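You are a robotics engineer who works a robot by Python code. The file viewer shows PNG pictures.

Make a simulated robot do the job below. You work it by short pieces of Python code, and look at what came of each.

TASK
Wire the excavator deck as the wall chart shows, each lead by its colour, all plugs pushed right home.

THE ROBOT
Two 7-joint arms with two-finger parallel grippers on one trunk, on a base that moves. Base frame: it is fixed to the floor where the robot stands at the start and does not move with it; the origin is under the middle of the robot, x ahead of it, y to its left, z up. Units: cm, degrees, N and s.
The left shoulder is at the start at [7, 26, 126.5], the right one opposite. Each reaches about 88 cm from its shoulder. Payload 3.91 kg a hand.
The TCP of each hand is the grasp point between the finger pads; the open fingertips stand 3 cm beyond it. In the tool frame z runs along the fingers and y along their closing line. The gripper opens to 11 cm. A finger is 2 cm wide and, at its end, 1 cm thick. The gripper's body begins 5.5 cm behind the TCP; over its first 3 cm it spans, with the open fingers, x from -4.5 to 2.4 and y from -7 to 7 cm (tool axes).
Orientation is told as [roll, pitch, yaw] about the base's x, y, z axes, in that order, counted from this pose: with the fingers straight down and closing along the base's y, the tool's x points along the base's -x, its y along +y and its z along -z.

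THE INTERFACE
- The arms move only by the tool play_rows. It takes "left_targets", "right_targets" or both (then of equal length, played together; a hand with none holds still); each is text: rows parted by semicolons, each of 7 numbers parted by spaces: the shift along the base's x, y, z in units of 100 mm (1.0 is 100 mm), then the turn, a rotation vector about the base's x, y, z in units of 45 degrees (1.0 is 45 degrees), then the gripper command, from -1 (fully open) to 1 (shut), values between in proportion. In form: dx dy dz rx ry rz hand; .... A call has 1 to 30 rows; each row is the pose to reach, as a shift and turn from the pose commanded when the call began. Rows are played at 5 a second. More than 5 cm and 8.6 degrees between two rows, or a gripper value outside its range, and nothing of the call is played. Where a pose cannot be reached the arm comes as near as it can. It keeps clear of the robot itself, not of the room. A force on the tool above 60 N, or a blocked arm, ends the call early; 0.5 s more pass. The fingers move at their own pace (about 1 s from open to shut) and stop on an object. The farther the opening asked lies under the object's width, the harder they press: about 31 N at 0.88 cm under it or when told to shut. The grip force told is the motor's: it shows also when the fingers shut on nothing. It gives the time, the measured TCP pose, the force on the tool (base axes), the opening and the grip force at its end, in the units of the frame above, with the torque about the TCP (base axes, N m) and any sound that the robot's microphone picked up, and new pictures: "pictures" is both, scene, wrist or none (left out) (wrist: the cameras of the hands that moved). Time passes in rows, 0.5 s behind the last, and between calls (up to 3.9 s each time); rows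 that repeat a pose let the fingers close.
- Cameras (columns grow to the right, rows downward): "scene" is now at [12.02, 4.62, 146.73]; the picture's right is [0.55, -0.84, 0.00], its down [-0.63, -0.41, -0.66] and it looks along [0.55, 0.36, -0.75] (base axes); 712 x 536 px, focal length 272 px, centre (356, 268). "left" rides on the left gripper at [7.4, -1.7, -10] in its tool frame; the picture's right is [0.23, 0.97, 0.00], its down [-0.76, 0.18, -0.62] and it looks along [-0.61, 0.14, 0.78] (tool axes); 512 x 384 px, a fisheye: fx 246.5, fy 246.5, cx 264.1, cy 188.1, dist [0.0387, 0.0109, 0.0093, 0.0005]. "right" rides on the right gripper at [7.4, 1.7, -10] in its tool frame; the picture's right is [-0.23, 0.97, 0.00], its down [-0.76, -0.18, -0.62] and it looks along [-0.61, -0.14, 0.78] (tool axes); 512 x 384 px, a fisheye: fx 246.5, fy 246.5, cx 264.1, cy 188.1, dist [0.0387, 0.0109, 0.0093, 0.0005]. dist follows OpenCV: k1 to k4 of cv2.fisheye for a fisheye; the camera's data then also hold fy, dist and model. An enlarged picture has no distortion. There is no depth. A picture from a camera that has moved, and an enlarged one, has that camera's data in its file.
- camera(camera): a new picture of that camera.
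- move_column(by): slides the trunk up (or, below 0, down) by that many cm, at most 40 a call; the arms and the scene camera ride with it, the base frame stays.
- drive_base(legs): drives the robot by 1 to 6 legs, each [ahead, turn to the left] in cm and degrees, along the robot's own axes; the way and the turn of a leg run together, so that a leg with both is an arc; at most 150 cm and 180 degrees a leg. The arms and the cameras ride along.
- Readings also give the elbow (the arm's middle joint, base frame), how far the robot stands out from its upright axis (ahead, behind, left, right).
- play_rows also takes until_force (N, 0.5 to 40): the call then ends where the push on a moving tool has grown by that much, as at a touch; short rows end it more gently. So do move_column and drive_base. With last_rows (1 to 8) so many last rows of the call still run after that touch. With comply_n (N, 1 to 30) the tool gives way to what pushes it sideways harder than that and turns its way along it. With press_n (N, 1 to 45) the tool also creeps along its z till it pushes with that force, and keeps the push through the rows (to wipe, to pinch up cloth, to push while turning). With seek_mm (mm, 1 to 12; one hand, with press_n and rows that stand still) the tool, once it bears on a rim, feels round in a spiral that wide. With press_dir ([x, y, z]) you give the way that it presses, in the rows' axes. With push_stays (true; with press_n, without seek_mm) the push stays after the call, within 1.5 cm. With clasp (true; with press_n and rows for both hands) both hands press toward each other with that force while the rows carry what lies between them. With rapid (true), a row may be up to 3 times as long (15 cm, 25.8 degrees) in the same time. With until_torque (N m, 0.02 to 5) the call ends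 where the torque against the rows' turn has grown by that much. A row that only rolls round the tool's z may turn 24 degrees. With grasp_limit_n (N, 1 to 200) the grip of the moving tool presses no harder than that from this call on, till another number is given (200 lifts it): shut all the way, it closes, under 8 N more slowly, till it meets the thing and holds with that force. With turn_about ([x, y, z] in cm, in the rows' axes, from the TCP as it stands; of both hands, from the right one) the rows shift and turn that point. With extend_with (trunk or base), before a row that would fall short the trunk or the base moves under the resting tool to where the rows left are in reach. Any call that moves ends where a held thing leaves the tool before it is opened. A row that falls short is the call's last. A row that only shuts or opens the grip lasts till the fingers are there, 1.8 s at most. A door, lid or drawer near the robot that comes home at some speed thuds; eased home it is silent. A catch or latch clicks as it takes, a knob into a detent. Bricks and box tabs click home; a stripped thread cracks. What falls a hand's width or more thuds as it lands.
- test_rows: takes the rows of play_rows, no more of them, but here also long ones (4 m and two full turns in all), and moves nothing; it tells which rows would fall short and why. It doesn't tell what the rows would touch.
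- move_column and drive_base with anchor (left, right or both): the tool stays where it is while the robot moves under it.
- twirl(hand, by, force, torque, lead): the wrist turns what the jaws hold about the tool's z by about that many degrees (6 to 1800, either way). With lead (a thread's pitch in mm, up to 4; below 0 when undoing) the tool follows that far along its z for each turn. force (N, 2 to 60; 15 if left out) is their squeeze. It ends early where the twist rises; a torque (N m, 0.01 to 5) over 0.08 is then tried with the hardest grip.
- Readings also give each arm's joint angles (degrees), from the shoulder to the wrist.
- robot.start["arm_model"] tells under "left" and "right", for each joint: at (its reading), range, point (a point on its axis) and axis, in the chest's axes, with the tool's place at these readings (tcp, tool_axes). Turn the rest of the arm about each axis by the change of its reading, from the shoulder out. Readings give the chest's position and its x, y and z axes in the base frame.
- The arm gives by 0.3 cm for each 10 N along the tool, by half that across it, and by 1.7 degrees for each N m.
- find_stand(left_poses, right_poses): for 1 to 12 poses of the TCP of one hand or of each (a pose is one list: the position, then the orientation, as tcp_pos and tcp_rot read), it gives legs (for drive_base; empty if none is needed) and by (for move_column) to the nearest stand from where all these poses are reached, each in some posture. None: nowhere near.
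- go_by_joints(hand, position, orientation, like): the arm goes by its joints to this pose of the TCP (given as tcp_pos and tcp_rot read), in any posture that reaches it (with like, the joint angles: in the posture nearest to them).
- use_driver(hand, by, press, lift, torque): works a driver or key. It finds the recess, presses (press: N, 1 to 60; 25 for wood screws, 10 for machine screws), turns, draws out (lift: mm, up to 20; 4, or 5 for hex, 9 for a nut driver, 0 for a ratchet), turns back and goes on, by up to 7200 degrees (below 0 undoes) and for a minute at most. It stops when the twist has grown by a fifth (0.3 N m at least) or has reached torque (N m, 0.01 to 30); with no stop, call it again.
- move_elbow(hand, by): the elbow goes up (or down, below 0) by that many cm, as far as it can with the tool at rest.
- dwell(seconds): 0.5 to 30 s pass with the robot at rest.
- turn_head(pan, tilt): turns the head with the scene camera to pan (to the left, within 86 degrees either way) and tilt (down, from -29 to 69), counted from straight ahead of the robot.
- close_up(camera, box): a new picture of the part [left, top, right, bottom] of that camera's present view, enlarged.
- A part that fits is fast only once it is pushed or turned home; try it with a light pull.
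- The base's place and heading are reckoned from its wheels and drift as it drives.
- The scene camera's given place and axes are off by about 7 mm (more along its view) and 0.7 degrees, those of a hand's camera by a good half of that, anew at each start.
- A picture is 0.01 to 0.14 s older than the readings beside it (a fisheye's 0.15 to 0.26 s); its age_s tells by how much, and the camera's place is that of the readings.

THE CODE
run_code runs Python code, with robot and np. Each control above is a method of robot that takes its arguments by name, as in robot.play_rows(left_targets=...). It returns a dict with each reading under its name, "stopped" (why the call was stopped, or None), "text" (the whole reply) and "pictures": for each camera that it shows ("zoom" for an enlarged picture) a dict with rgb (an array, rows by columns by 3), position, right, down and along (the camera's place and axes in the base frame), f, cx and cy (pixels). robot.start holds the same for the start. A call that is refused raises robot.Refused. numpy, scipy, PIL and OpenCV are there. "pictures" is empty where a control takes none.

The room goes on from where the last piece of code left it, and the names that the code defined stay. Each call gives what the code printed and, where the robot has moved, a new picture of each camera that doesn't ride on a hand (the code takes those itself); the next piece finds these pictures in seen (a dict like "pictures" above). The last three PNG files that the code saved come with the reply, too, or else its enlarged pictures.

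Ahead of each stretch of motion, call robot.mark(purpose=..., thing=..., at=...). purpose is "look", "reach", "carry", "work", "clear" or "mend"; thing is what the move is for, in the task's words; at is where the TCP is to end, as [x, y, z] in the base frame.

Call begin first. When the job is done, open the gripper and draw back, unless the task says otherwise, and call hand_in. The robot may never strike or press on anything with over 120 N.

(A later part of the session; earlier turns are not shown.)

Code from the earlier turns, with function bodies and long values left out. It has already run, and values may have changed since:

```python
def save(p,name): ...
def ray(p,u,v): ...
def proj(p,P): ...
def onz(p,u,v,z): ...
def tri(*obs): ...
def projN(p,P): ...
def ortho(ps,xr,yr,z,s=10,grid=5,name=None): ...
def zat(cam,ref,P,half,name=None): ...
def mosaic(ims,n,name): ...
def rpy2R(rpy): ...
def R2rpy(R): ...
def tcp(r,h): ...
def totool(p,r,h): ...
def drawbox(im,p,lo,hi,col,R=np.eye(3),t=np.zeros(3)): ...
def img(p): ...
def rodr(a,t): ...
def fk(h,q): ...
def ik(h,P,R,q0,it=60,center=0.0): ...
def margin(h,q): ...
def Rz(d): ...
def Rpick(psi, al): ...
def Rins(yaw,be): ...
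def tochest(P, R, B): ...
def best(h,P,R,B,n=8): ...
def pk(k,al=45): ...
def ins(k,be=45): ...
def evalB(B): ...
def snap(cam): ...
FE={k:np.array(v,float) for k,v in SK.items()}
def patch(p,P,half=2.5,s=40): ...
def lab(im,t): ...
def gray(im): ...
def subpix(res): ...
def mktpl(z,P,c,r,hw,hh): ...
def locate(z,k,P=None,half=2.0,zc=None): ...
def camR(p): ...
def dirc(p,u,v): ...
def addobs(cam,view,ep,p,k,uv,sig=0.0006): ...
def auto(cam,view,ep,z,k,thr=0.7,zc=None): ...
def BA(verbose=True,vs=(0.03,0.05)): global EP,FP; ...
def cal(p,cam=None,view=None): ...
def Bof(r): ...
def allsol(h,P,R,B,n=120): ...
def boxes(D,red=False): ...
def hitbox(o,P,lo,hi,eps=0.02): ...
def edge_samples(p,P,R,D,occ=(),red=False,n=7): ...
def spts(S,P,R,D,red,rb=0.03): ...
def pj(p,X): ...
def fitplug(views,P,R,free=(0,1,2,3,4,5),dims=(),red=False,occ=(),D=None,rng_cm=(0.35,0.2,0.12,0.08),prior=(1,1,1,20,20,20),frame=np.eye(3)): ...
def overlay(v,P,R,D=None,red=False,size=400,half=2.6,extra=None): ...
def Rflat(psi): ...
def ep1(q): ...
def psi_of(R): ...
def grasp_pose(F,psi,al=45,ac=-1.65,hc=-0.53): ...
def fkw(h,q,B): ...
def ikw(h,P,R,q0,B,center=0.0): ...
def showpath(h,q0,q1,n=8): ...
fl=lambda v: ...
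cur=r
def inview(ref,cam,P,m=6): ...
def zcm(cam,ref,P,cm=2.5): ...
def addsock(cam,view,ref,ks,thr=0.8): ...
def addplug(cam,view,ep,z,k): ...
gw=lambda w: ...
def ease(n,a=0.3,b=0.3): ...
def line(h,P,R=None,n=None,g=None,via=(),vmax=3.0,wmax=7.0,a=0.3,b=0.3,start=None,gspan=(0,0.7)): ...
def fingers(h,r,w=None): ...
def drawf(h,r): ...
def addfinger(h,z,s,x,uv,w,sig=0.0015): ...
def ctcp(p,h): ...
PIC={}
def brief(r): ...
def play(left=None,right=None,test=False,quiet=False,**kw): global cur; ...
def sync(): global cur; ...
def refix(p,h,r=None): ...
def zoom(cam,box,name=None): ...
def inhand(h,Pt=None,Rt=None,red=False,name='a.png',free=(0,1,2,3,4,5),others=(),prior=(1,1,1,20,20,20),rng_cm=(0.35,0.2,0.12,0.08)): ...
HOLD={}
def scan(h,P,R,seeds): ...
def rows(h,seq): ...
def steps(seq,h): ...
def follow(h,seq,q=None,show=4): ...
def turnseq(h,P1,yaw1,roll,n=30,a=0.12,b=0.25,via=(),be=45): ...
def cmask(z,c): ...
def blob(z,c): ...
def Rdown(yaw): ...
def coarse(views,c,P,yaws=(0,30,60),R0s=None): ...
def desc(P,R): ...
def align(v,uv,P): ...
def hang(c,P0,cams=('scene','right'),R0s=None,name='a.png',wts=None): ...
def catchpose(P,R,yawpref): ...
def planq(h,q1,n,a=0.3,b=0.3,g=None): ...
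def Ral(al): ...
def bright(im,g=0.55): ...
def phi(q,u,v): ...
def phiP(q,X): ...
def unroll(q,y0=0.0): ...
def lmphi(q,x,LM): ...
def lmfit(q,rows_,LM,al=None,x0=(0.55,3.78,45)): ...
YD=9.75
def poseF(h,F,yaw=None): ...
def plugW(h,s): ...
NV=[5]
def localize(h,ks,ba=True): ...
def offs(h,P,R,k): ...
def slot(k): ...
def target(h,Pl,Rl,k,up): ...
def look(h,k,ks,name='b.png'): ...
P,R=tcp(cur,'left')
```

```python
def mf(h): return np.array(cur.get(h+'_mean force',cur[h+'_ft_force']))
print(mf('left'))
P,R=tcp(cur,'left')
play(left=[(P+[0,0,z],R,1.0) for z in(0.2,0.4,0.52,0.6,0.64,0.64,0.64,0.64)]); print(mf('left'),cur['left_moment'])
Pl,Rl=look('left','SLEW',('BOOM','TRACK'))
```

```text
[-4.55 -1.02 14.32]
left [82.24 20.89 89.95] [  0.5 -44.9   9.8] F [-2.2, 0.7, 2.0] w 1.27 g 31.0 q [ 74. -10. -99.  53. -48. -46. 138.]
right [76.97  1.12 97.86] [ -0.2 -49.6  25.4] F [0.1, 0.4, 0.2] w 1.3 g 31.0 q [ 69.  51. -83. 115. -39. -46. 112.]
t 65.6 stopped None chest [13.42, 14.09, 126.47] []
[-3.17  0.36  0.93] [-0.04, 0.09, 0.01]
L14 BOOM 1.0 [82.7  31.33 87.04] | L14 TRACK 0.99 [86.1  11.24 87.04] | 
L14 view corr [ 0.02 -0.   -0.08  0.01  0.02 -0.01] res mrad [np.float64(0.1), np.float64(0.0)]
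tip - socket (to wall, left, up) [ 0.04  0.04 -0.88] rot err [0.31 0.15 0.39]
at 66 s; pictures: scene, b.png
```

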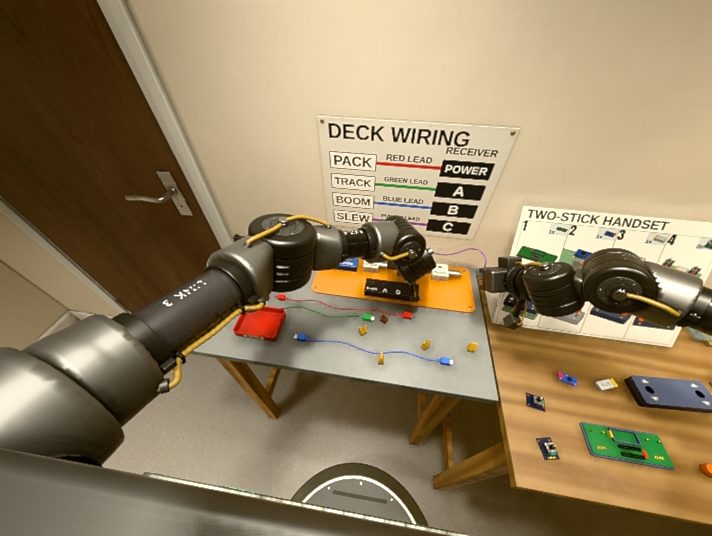

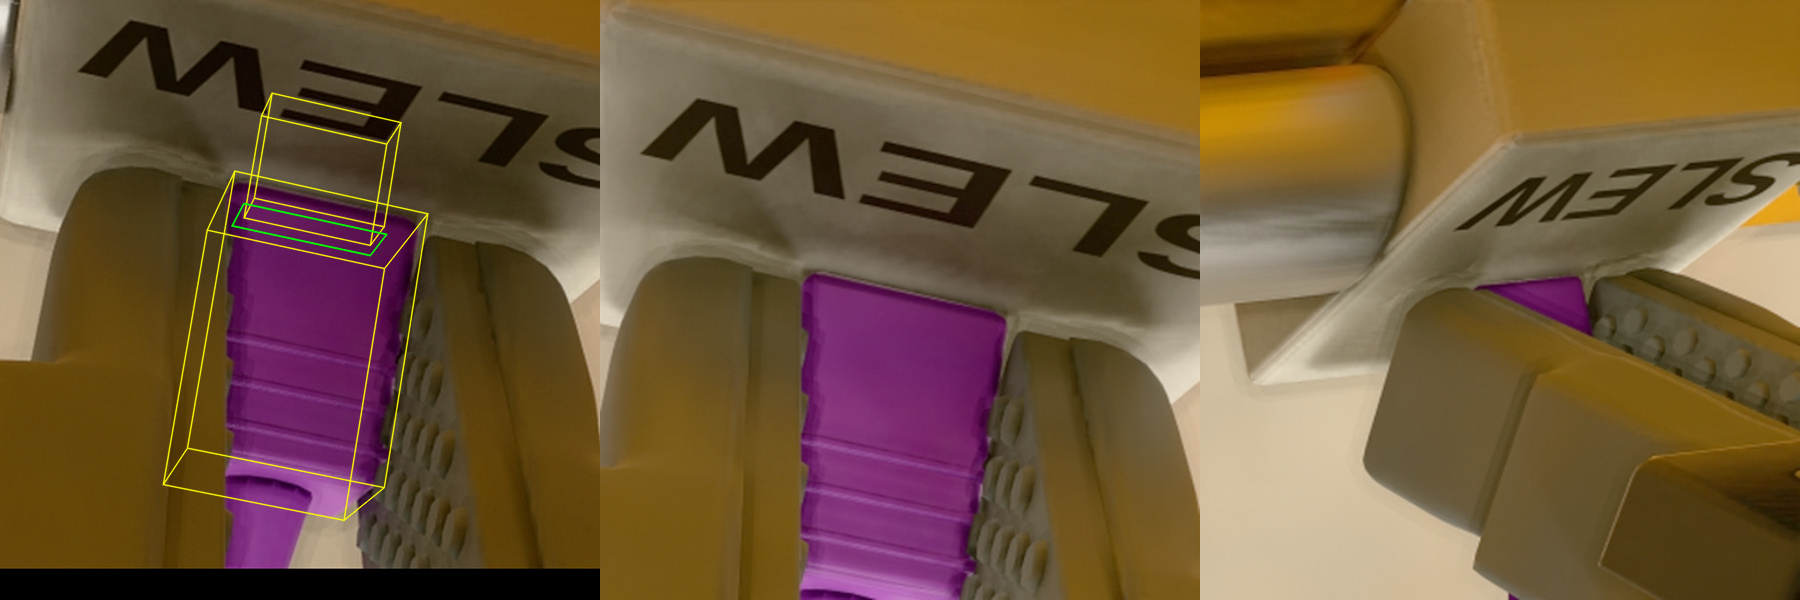

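```python
P,R=tcp(cur,'left')
play(left=[(P+[-0.02,0,z],R,1.0) for z in(0.09,0.17,0.17,0.17,0.17)]); print(mf('left'),cur['left_moment'])
Pl,Rl=look('left','SLEW',('BOOM','TRACK'))
```

```text
left [82.26 20.92 89.96] [  0.5 -44.6   9.7] F [-5.4, -0.3, -2.5] w 1.27 g 31.3 q [ 74. -10. -98.  53. -48. -46. 138.]
right [76.98  1.11 97.84] [ -0.2 -49.6  25.4] F [-0.3, 0.6, -0.3] w 1.3 g 31.4 q [ 69.  51. -83. 115. -39. -46. 112.]
t 66.7 stopped None chest [13.44, 14.08, 126.46] []
[-4.78 -0.41 -2.13] [-0.07, 0.16, -0.02]
L15 BOOM 1.0 [82.68 31.33 87.04] | L15 TRACK 1.0 [86.12 11.26 87.04] | 
L15 view corr [ 0.   -0.   -0.08  0.01  0.    0.01] res mrad [np.float64(0.0), np.float64(0.0)]
tip - socket (to wall, left, up) [ 0.04  0.04 -0.88] rot err [0.33 0.43 0.29]
at 67 s; pictures: scene, b.png
```

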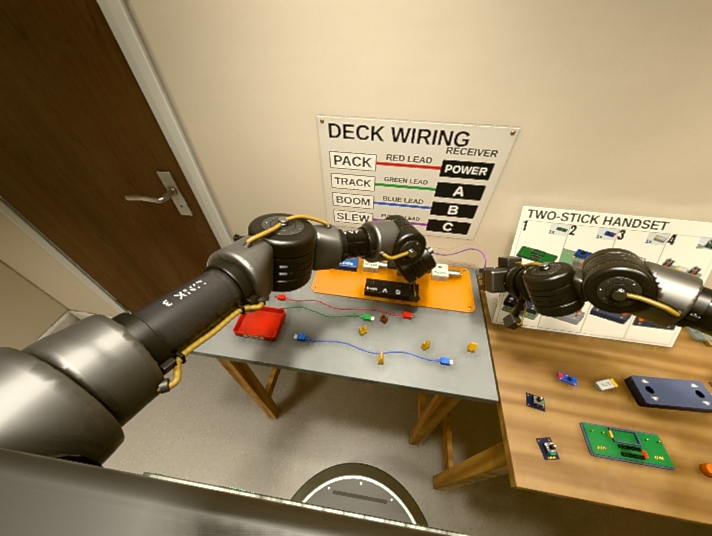

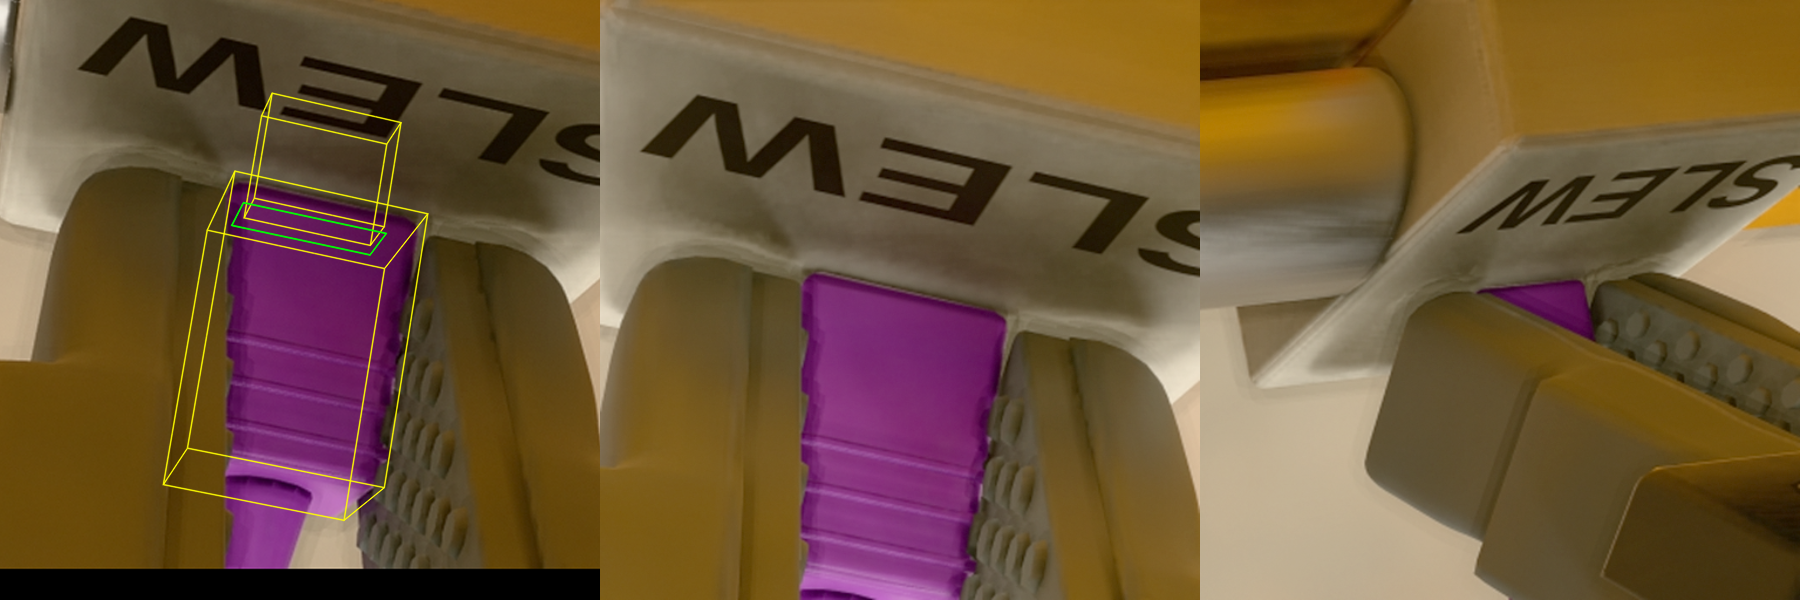

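```python
P,R=tcp(cur,'left')
play(left=[(P+[-0.16*s,-0.02*s,0.08*s],R,1.0) for s in(0.5,1,1,1,1,1)]); print(mf('left'),cur['left_moment'])
Pl,Rl=look('left','SLEW',('BOOM','TRACK'))
```

```text
left [82.21 20.95 89.94] [  0.3 -45.    9.8] F [2.3, -1.6, 0.1] w 1.27 g 30.9 q [ 74.  -9. -99.  54. -48. -47. 138.]
right [77.06  1.12 97.74] [ -0.  -49.6  25.2] F [0.2, 0.4, 0.2] w 1.3 g 30.9 q [ 69.  51. -83. 114. -39. -46. 112.]
t 68.0 stopped None chest [13.43, 14.01, 126.51] []
[ 1.25 -1.66 -0.41] [-0.07, -0.08, -0.04]
L16 BOOM 1.0 [82.64 31.34 87.04] | L16 TRACK 1.0 [86.03 11.3  87.04] | 
L16 view corr [-0.02  0.01 -0.05  0.   -0.   -0.03] res mrad [np.float64(0.0), np.float64(0.0)]
tip - socket (to wall, left, up) [ 0.05  0.04 -0.88] rot err [0.19 0.02 0.24]
at 68 s; pictures: scene, b.png
```

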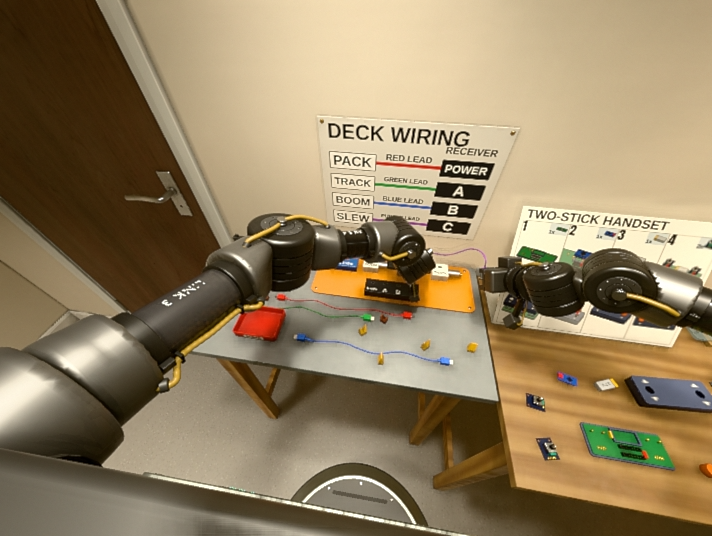

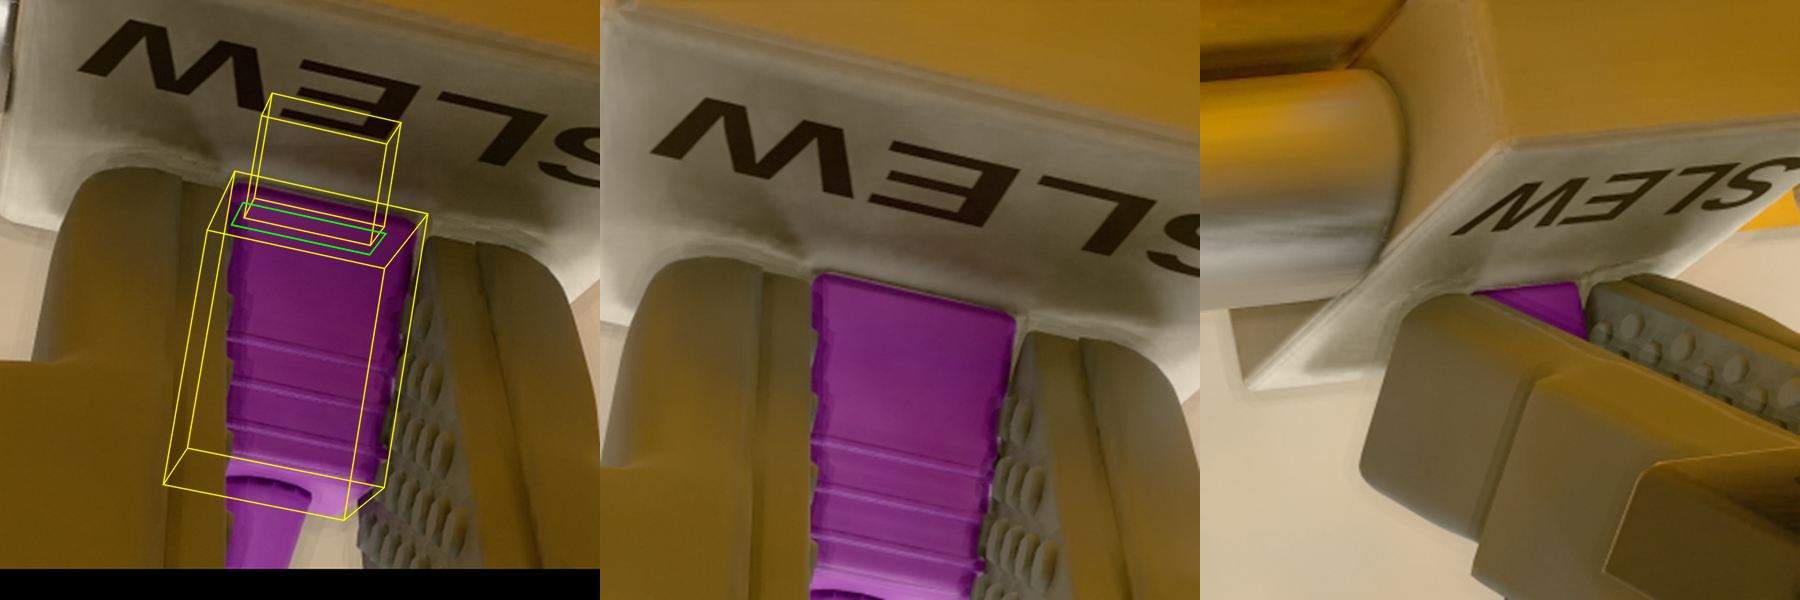

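```python
P,R=tcp(cur,'left')
play(left=[(P+[-0.02*s,-0.02*s,0.2*s],R,1.0) for s in(0.5,1,1,1,1,1)]); print(mf('left'),cur['left_moment'])
Pl,Rl=look('left','SLEW',('BOOM','TRACK'))
```

```text
left [82.21 20.96 89.94] [  0.2 -44.9   9.8] F [4.5, -1.6, -2.8] w 1.27 g 31.5 q [ 74.  -9. -98.  54. -48. -47. 138.]
right [77.2   1.08 97.79] [ -0.1 -49.5  25.3] F [0.6, -0.6, -0.5] w 1.3 g 31.2 q [ 69.  51. -83. 115. -39. -46. 112.]
t 69.3 stopped None chest [13.69, 13.95, 126.5] []
[ 4.82 -2.33 -2.94] [-0.11, -0.1, -0.08]
L17 BOOM 1.0 [82.63 31.34 87.04] | L17 TRACK 0.99 [86.05 11.3  87.04] | 
L17 view corr [-0.03  0.   -0.05  0.   -0.01 -0.01] res mrad [np.float64(0.0), np.float64(0.0)]
tip - socket (to wall, left, up) [ 0.04  0.04 -0.88] rot err [0.16 0.1  0.18]
at 69 s; pictures: scene, b.png
```

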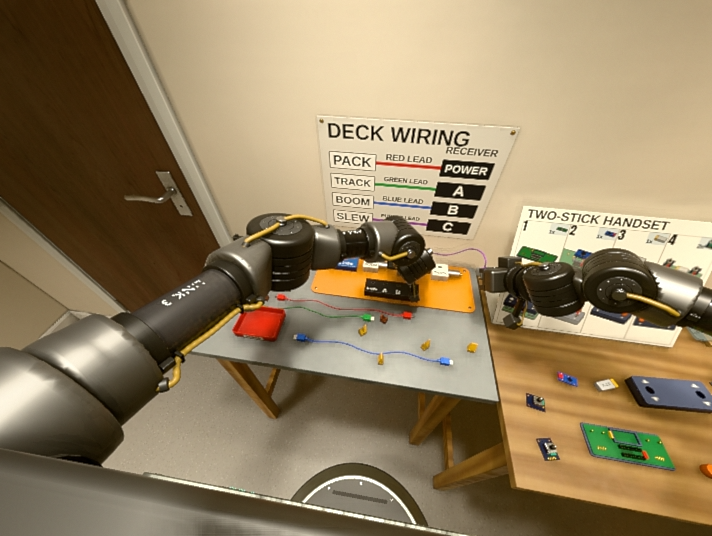

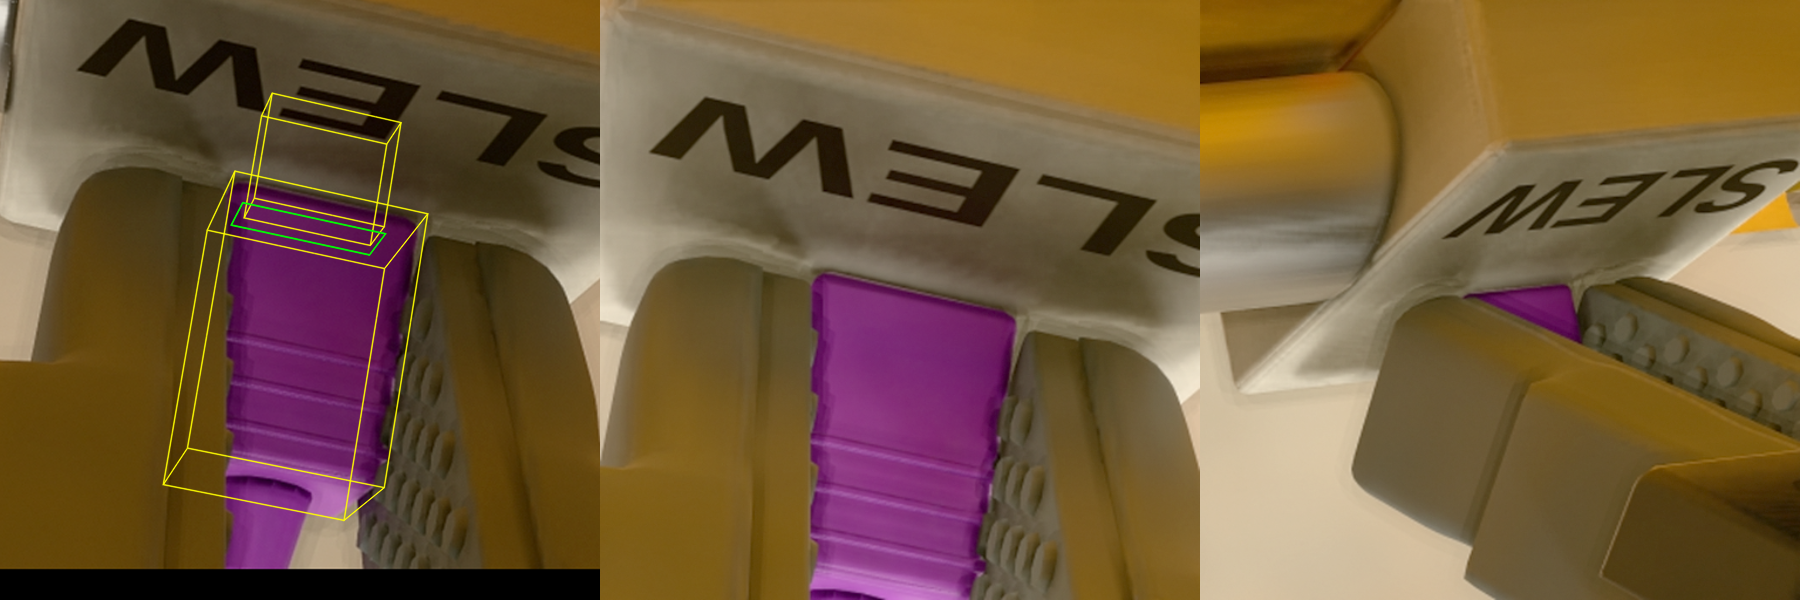

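```python
P,R=tcp(cur,'left')
robot.mark(purpose='mend',thing='lift the freed purple plug clear of SLEW and press it home again',at=fl(P+[0,0,1.1]))
play(left=[(P+[0.08*min(1,z/0.3),0.03*min(1,z/0.3),z],R,1.0) for z in(0.15,0.3,0.45,0.6,0.75,0.9)]); print(mf('left'),cur['left_moment'])
Pl,Rl=look('left','SLEW',('BOOM','TRACK'))
```

```text
left [82.07 20.92 91.13] [  0.6 -44.8   9.8] F [0.2, 0.0, 0.5] w 1.27 g 31.5 q [ 75.  -9. -97.  55. -50. -48. 139.]
right [77.    1.13 97.76] [ -0.  -49.6  25.3] F [0.5, 0.3, 0.2] w 1.3 g 31.7 q [ 69.  51. -84. 114. -39. -46. 112.]
t 71.2 stopped None chest [13.47, 14.05, 126.48] ['heard: pop']
[0.2 0.  0.5] [0.01, -0.01, -0.02]
L18 BOOM 1.0 [82.59 31.34 87.04] | L18 TRACK 1.0 [86.03 11.22 87.04] | 
L18 view corr [-0.   -0.    0.04 -0.   -0.   -0.  ] res mrad [np.float64(0.0), np.float64(0.0)]
tip - socket (to wall, left, up) [-0.02  0.1   0.29] rot err [0.41 0.24 0.44]
at 71 s; pictures: scene, b.png
```

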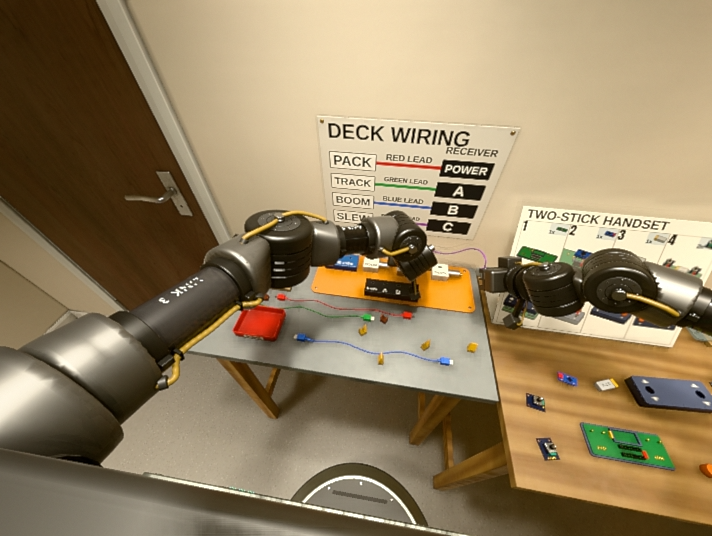

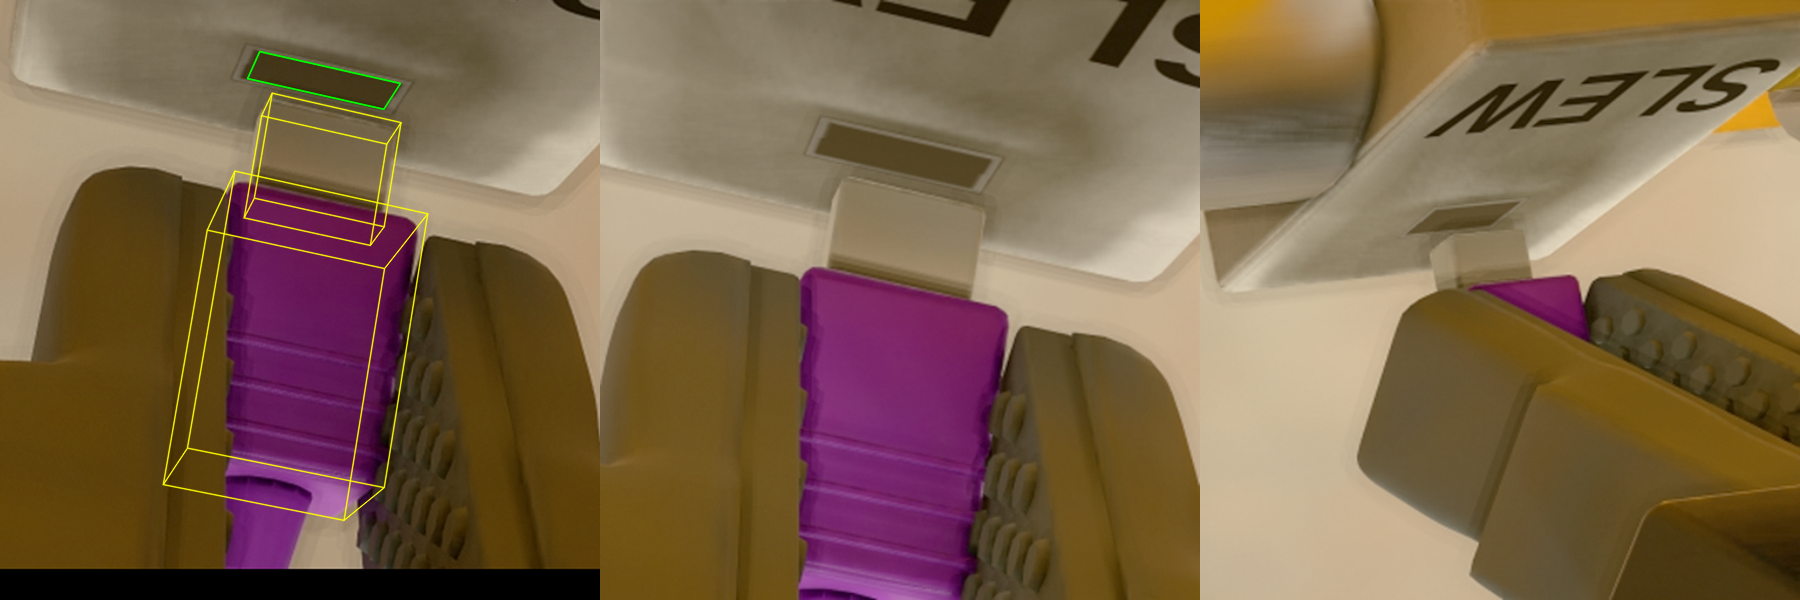

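```python
def slidein(h,dv,du,down):
    P,R=tcp(cur,h); d=Rz(YD)@np.array([dv,du,0]); n=max(3,int(np.ceil(down/0.16)))
    s=[(P+d,R,1.0)]+[(P+d+[0,0,-down*(i+1)/n],R,1.0) for i in range(n)]
    play(**{h:s},until_force=6,quiet=True); print('slide',tcp(cur,h)[0]-P,cur[h+'_ft_force'],cur['stopped'],heard())
def heard(): return [l for l in cur['text'].split('\n') if l.startswith('heard')]
def press(h,N=16,n=7):
    P,R=tcp(cur,h); play(**{h:[(P,R,1.0)]*n},press_n=N,press_dir=[0,0,-1],quiet=True); print('press',tcp(cur,h)[0]-P,cur[h+'_ft_force'],cur['stopped'],heard())
def tug(h,pull=2.0,k=21.):
    P,R=tcp(cur,h); z=(cur[h+'_ft_force'][2]+pull)/k
    play(**{h:[(P+[0,0,z*s],R,1.0) for s in(0.35,0.65,0.87,1,1,1,1)]},quiet=True); print('tug',round(z,2),tcp(cur,h)[0]-P,mf(h),cur['stopped'],heard())
robot.mark(purpose='work',thing='press the purple plug home in the SLEW socket',at=fl(tcp(cur,'left')[0]+[0,0,-1.17]))
slidein('left',0.06,-0.06,0.65)
Pl,Rl=look('left','SLEW',('BOOM','TRACK'),'a.png')
d=Pl+Rl@HOLD['left'][0]-FE['SLEW']
if d[2]<0.65:
    press('left'); tug('left'); Pl,Rl=look('left','SLEW',('BOOM','TRACK'))
```

```text
slide [ 0.1   0.05 -0.51] [0.0, 0.7, 5.1] None []
L19 BOOM 0.99 [82.66 31.45 87.04] | L19 TRACK 0.99 [86.11 11.3  87.04] | 
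L19 view corr [-0.05 -0.02 -0.03  0.01 -0.02 -0.  ] res mrad [np.float64(0.0), np.float64(0.0)]
tip - socket (to wall, left, up) [ 0.04  0.05 -0.22] rot err [ 0.34 -0.09  0.33]
press [-0.02 -0.12 -0.76] [-0.3, -0.1, 13.5] None ['heard: snap']
tug 0.74 [0.01 0.02 0.05] [ 0.89 -1.01  2.32] None []
L20 BOOM 1.0 [82.53 31.22 87.04] | L20 TRACK 1.0 [85.96 11.26 87.04] | 
L20 view corr [ 0.    0.03 -0.   -0.01 -0.    0.02] res mrad [np.float64(0.0), np.float64(0.0)]
tip - socket (to wall, left, up) [ 0.05  0.02 -0.88] rot err [ 0.12 -0.16  0.35]
at 76 s; pictures: scene, a.png, b.png
```

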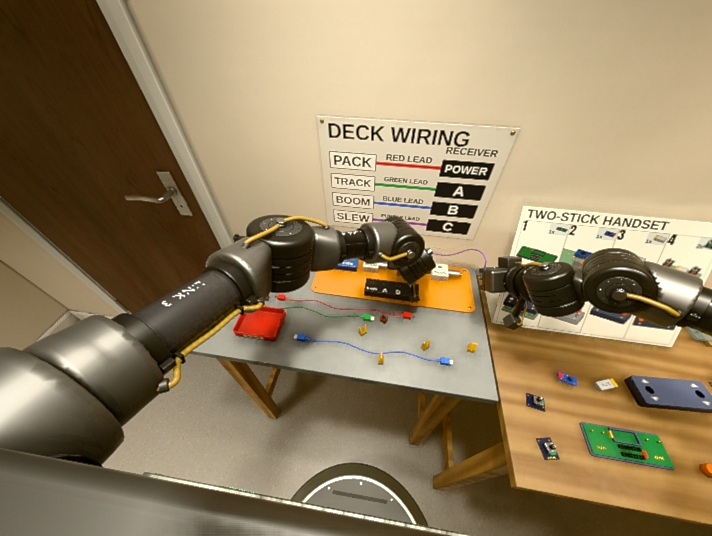

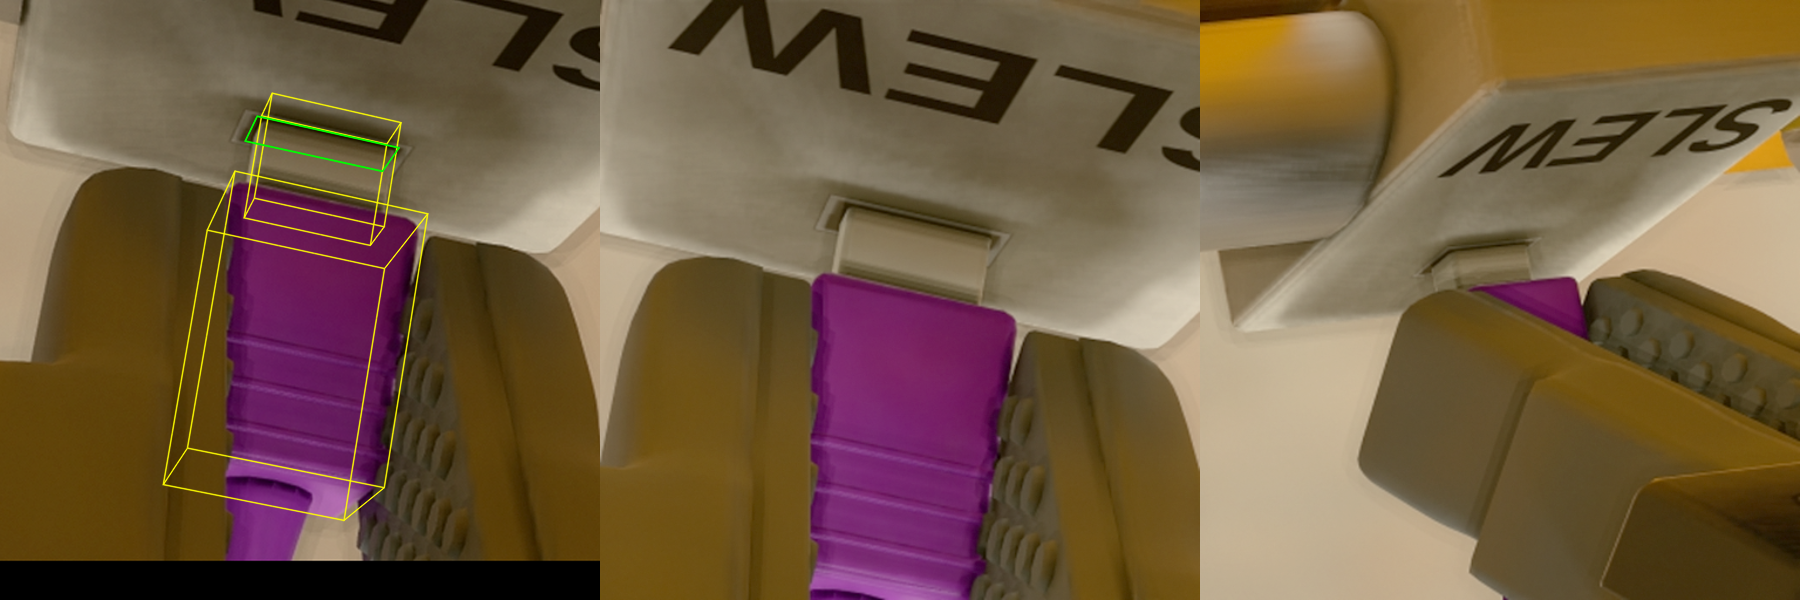

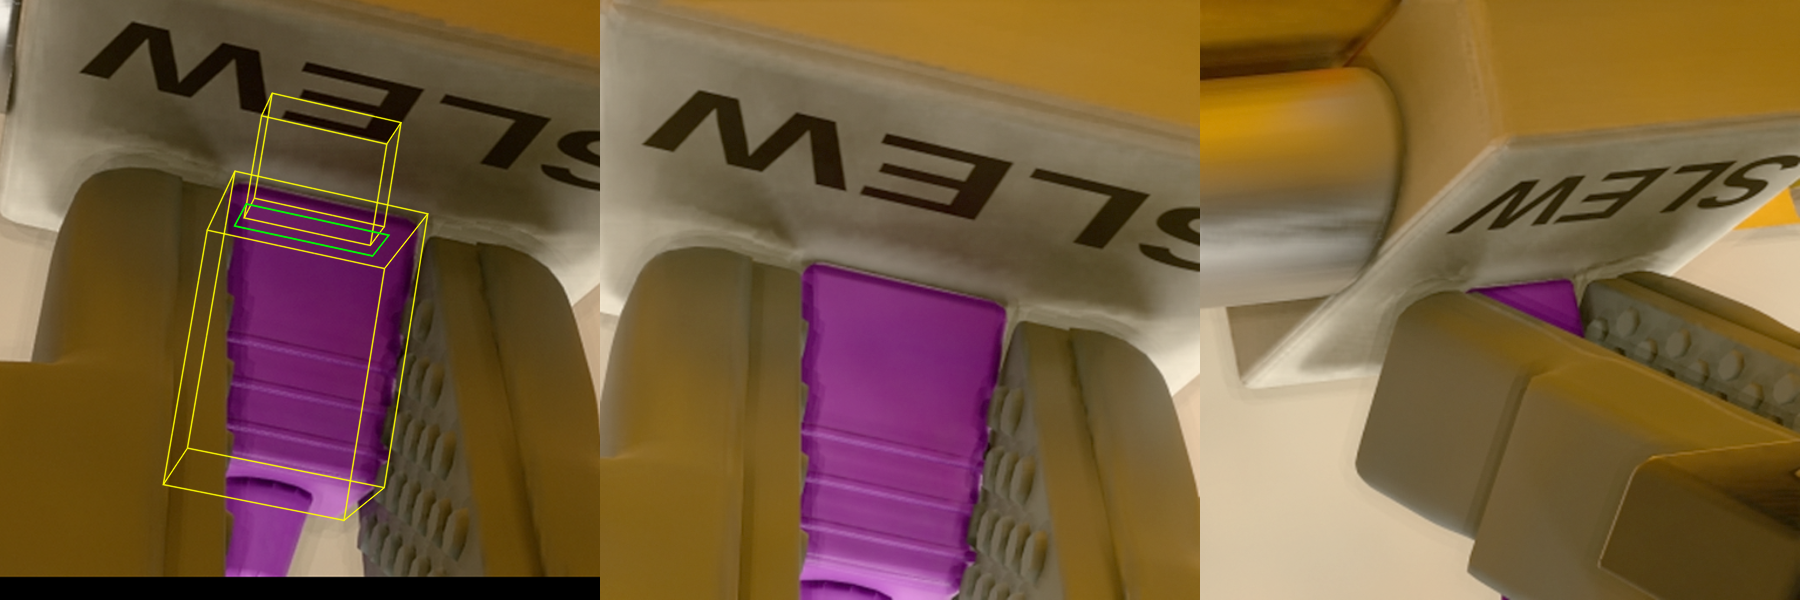

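```python
P,R=tcp(cur,'left'); play(left=[(P+[0,0,z],R,1.0) for z in(0.14,0.27,0.27,0.27,0.27)],quiet=True); print(mf('left'),heard())
Pl,Rl=look('left','SLEW',('BOOM','TRACK'),'a.png')
def leave(h,w=2.5,back=5.0,down=0.12):
    P,R=tcp(cur,h); P=P-[0,0,down]; s=[(P,R,gw(w)),(P,R,gw(w))]
    return s+[(P-R[:,2]*back*t,R,gw(w)) for t in(0.12,0.35,0.65,1.0)]
def rollseq(start,P1,yaw,roll,n,via=(),g=None,a=0.15,b=0.3,ra=0.2,rb=0.3):
    ps=line('left',P1,n=n,a=a,b=b,via=via,start=start,g=g)
    return [(p[0],Rz(yaw*s)@start[1]@Rz(roll*s),p[2]) for p,s in zip(ps,ease(n,ra,rb))]
sl=leave('left'); sl+=rollseq(sl[-1],[66,39,104],-45,90,22,via=[[73,25,99.5]],a=0.02,g=gw(3.0))
PR1,RR1=poseF('right',FE['C']+[0,0,1.6])
P,R=tcp(cur,'right'); sr=[(P,R,1.0)]*12+line('right',PR1,RR1,via=[PR1+[0.8,-6,4.2],PR1+[0.1,-0.8,1.8]],n=18,a=0.3,b=0.45)
print(steps(sl,'left'),steps(sr,'right')); follow('left',sl); follow('right',sr)
print([round(np.linalg.norm(a[0]-b[0])) for a,b in zip(sl,sr)])
play(left=sl,right=sr,test=True);
```

```text
[ 0.01 -2.15 -5.86] []
L21 BOOM 0.99 [82.86 31.68 87.04] | L21 TRACK 0.99 [86.3  11.19 87.04] | 
L21 view corr [-0.02 -0.09  0.    0.03 -0.   -0.05] res mrad [np.float64(0.1), np.float64(0.0)]
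tip - socket (to wall, left, up) [ 0.05  0.03 -0.88] rot err [0.11 0.59 0.2 ]
(28, np.float64(1.7499999999999951), np.float64(7.6301065307582006)) (30, np.float64(1.7947218330861312), np.float64(1.3691507644806742))
3 [81. 21. 91.] [ 75.  -8. -95.  58. -52. -50. 140.] 0.0
7 [77. 22. 95.] [ 76.  -3. -89.  74. -69. -56. 150.] 0.0
11 [74. 24. 99.] [ 82.   6. -91.  92. -72. -51. 136.] 0.0
15 [ 71.  28. 101.] [ 87.  17. -95. 106. -63. -45. 105.] 0.0
19 [ 68.  33. 103.] [ 89.  30. -97. 115. -51. -37.  65.] 0.0
23 [ 67.  37. 104.] [ 90.  41. -97. 117. -43. -26.  29.] 0.0
27 [ 66.  39. 104.] [ 90.  45. -98. 118. -41. -21.  18.] 0.0
3 [77.  1. 98.] [ 69.  51. -83. 115. -39. -47. 112.] 0.0
7 [77.  1. 98.] [ 69.  51. -83. 115. -39. -47. 112.] 0.0
11 [77.  1. 98.] [ 69.  51. -83. 115. -39. -47. 112.] 0.0
15 [76.  3. 97.] [ 69.  46. -84. 115. -43. -52. 118.] 0.0
19 [75.  9. 96.] [ 69.  33. -84. 112. -59. -62. 138.] 0.0
23 [74. 15. 94.] [ 68.  19. -82. 103. -75. -69. 156.] 0.0
27 [74. 17. 92.] [ 66.  16. -85.  98. -72. -71. 156.] 0.01
[22, 22, 22, 21, 20, 20, 20, 21, 21, 22, 23, 23, 24, 25, 25, 26, 26, 25, 25, 25, 25, 25, 25, 25, 25, 26, 26, 26]
every row is in reach
at 77 s; pictures: scene, a.png
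```

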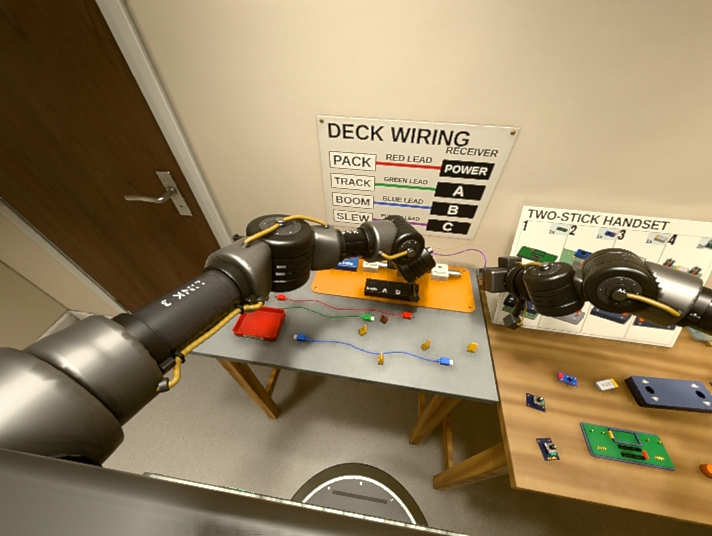

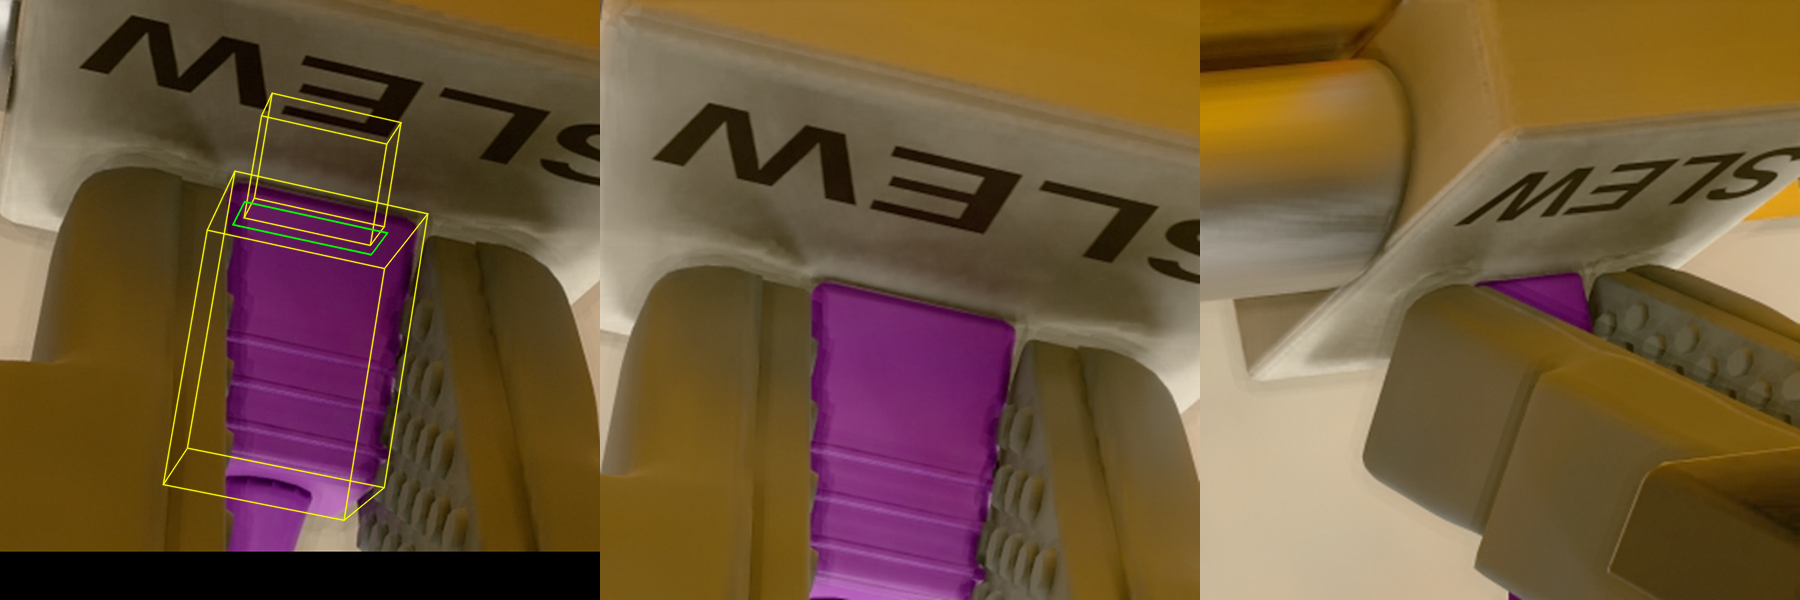

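```python
sl=leave('left',down=0.22); sl=[(sl[0][0],sl[0][1],1.0)]+sl; sl+=rollseq(sl[-1],[66,39,104],-45,90,22,via=[[73,25,99.5]],a=0.02,g=gw(3.0))
robot.mark(purpose='carry',thing='second purple plug to receiver socket C (left hand lets go of SLEW plug)',at=fl(PR1))
play(left=sl,right=sr)
zoom('scene',[320,200,520,350],'a.png'); mosaic([PIC['left']['rgb'],PIC['right']['rgb']],2,'b.png')
Pr,Rr=look('right','C',('A','B','C','POWER','TRACK','BOOM'),'c.png')
```

```text
left [ 65.8   38.93 104.03] [  44.6   -0.2 -125.5] F [0.2, 0.2, 0.4] w 3.01 g 0.1 q [ 90.  45. -97. 118. -42. -21.  17.]
right [73.69 17.44 91.56] [ -0.2 -49.5  10.2] F [0.3, 0.1, -0.4] w 1.3 g 30.7 q [ 61.  16. -78.  98. -70. -74. 148.]
t 83.7 stopped None chest [13.51, 14.16, 126.33] []
R22 A 0.88 [74.21 24.7  87.03] | R22 B 0.86 [74.81 21.25 87.03] | R22 C 0.59 [75.42 17.78 87.03] | R22 POWER 0.9 [73.6  28.16 87.03] | R22 TRACK 0.98 [85.51 11.34 87.05] | R22 BOOM 1.0 [82.05 31.   87.04] | 
R22 view corr [ 0.04  0.11  0.04 -0.01 -0.02  0.05] res mrad [np.float64(0.1), np.float64(0.0), np.float64(0.1), np.float64(0.1), np.float64(0.1)]
tip - socket (to wall, left, up) [ 0.06 -0.03  1.03] rot err [-0.09 -0.15  0.25]
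at 84 s; pictures: scene, a.png, b.png, c.png
```

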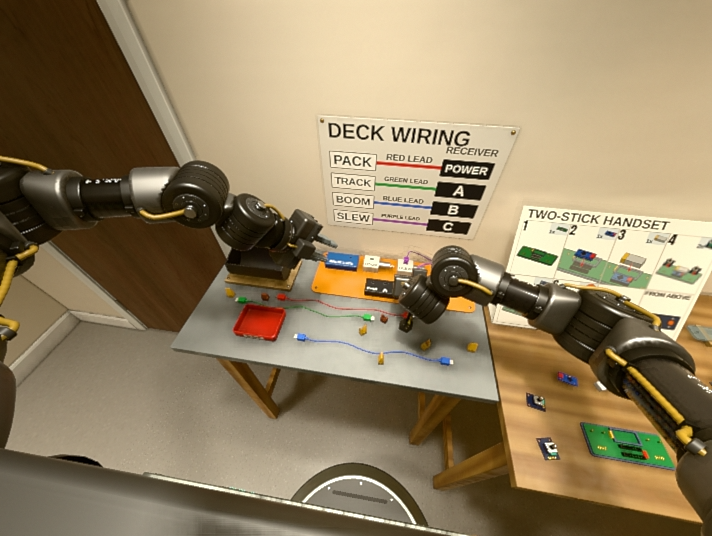

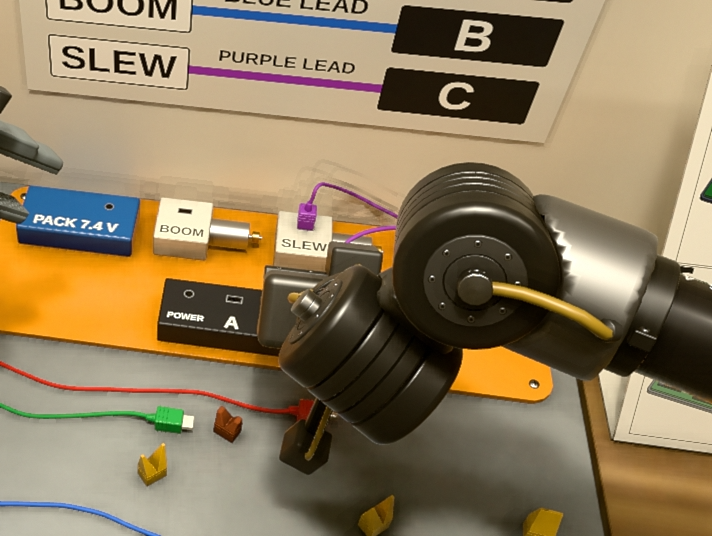

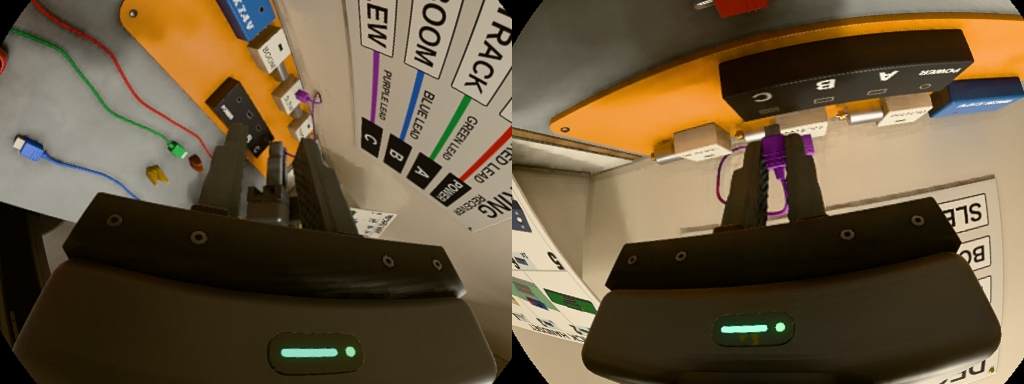

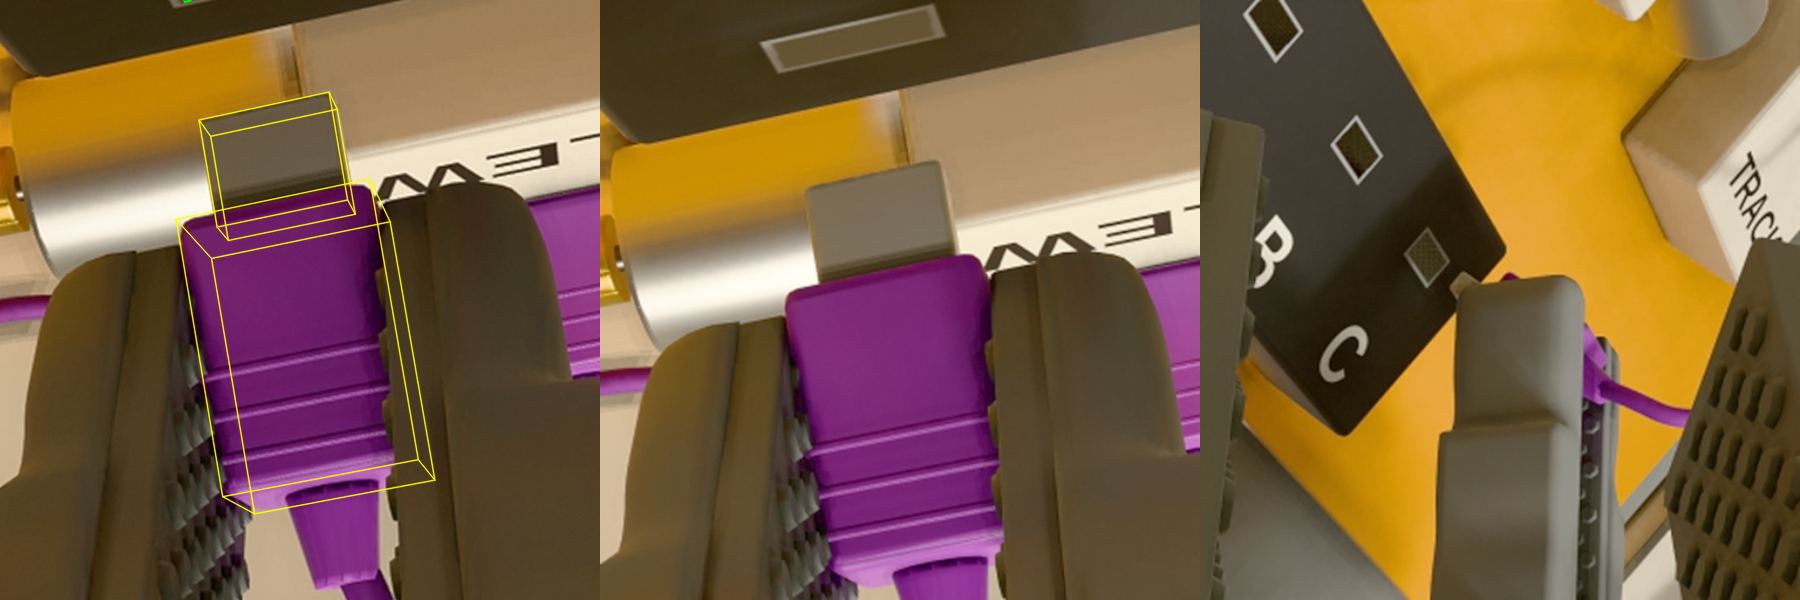

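```python
vr='R%d'%NV[0]
Pl,Rl,vl,_=localize('left',('POWER','A','B','C','BOOM','PACK'))
F,Rw=offs('right',Pr,Rr,'C')
zl=cal(zcm('left',PIC['left'],F+[0,0,-0.8],1.2),view=vl); zr_=cal(zcm('right',PIC['right'],F,2.6),view=vr)
mosaic([overlay(zl,F+Rz(YD)@[dv,0,0],Rw,size=600,half=2.0,extra=slot('C')) for dv in(0,-0.18)]+[overlay(zr_,F,Rw,size=600,half=2.6,extra=slot('C'))],3,'a.png')
```

```text
L23 POWER 0.92 [73.91 28.37 87.02] | L23 A 0.93 [74.52 24.83 87.02] | L23 B 0.93 [75.12 21.28 87.02] | L23 C 0.71 [75.73 17.74 87.02] | L23 BOOM 1.0 [82.53 31.28 87.03] | L23 PACK 0.93 [80.95 37.58 87.02] | 
L23 view corr [ 0.02 -0.03 -0.05  0.03 -0.    0.03] res mrad [np.float64(0.1), np.float64(0.1), np.float64(0.0), np.float64(0.2), np.float64(0.1)]
tip - socket (to wall, left, up) [ 0.08 -0.02  1.02] rot err [-0.09 -0.15  0.25]
at 84 s; pictures: a.png
```

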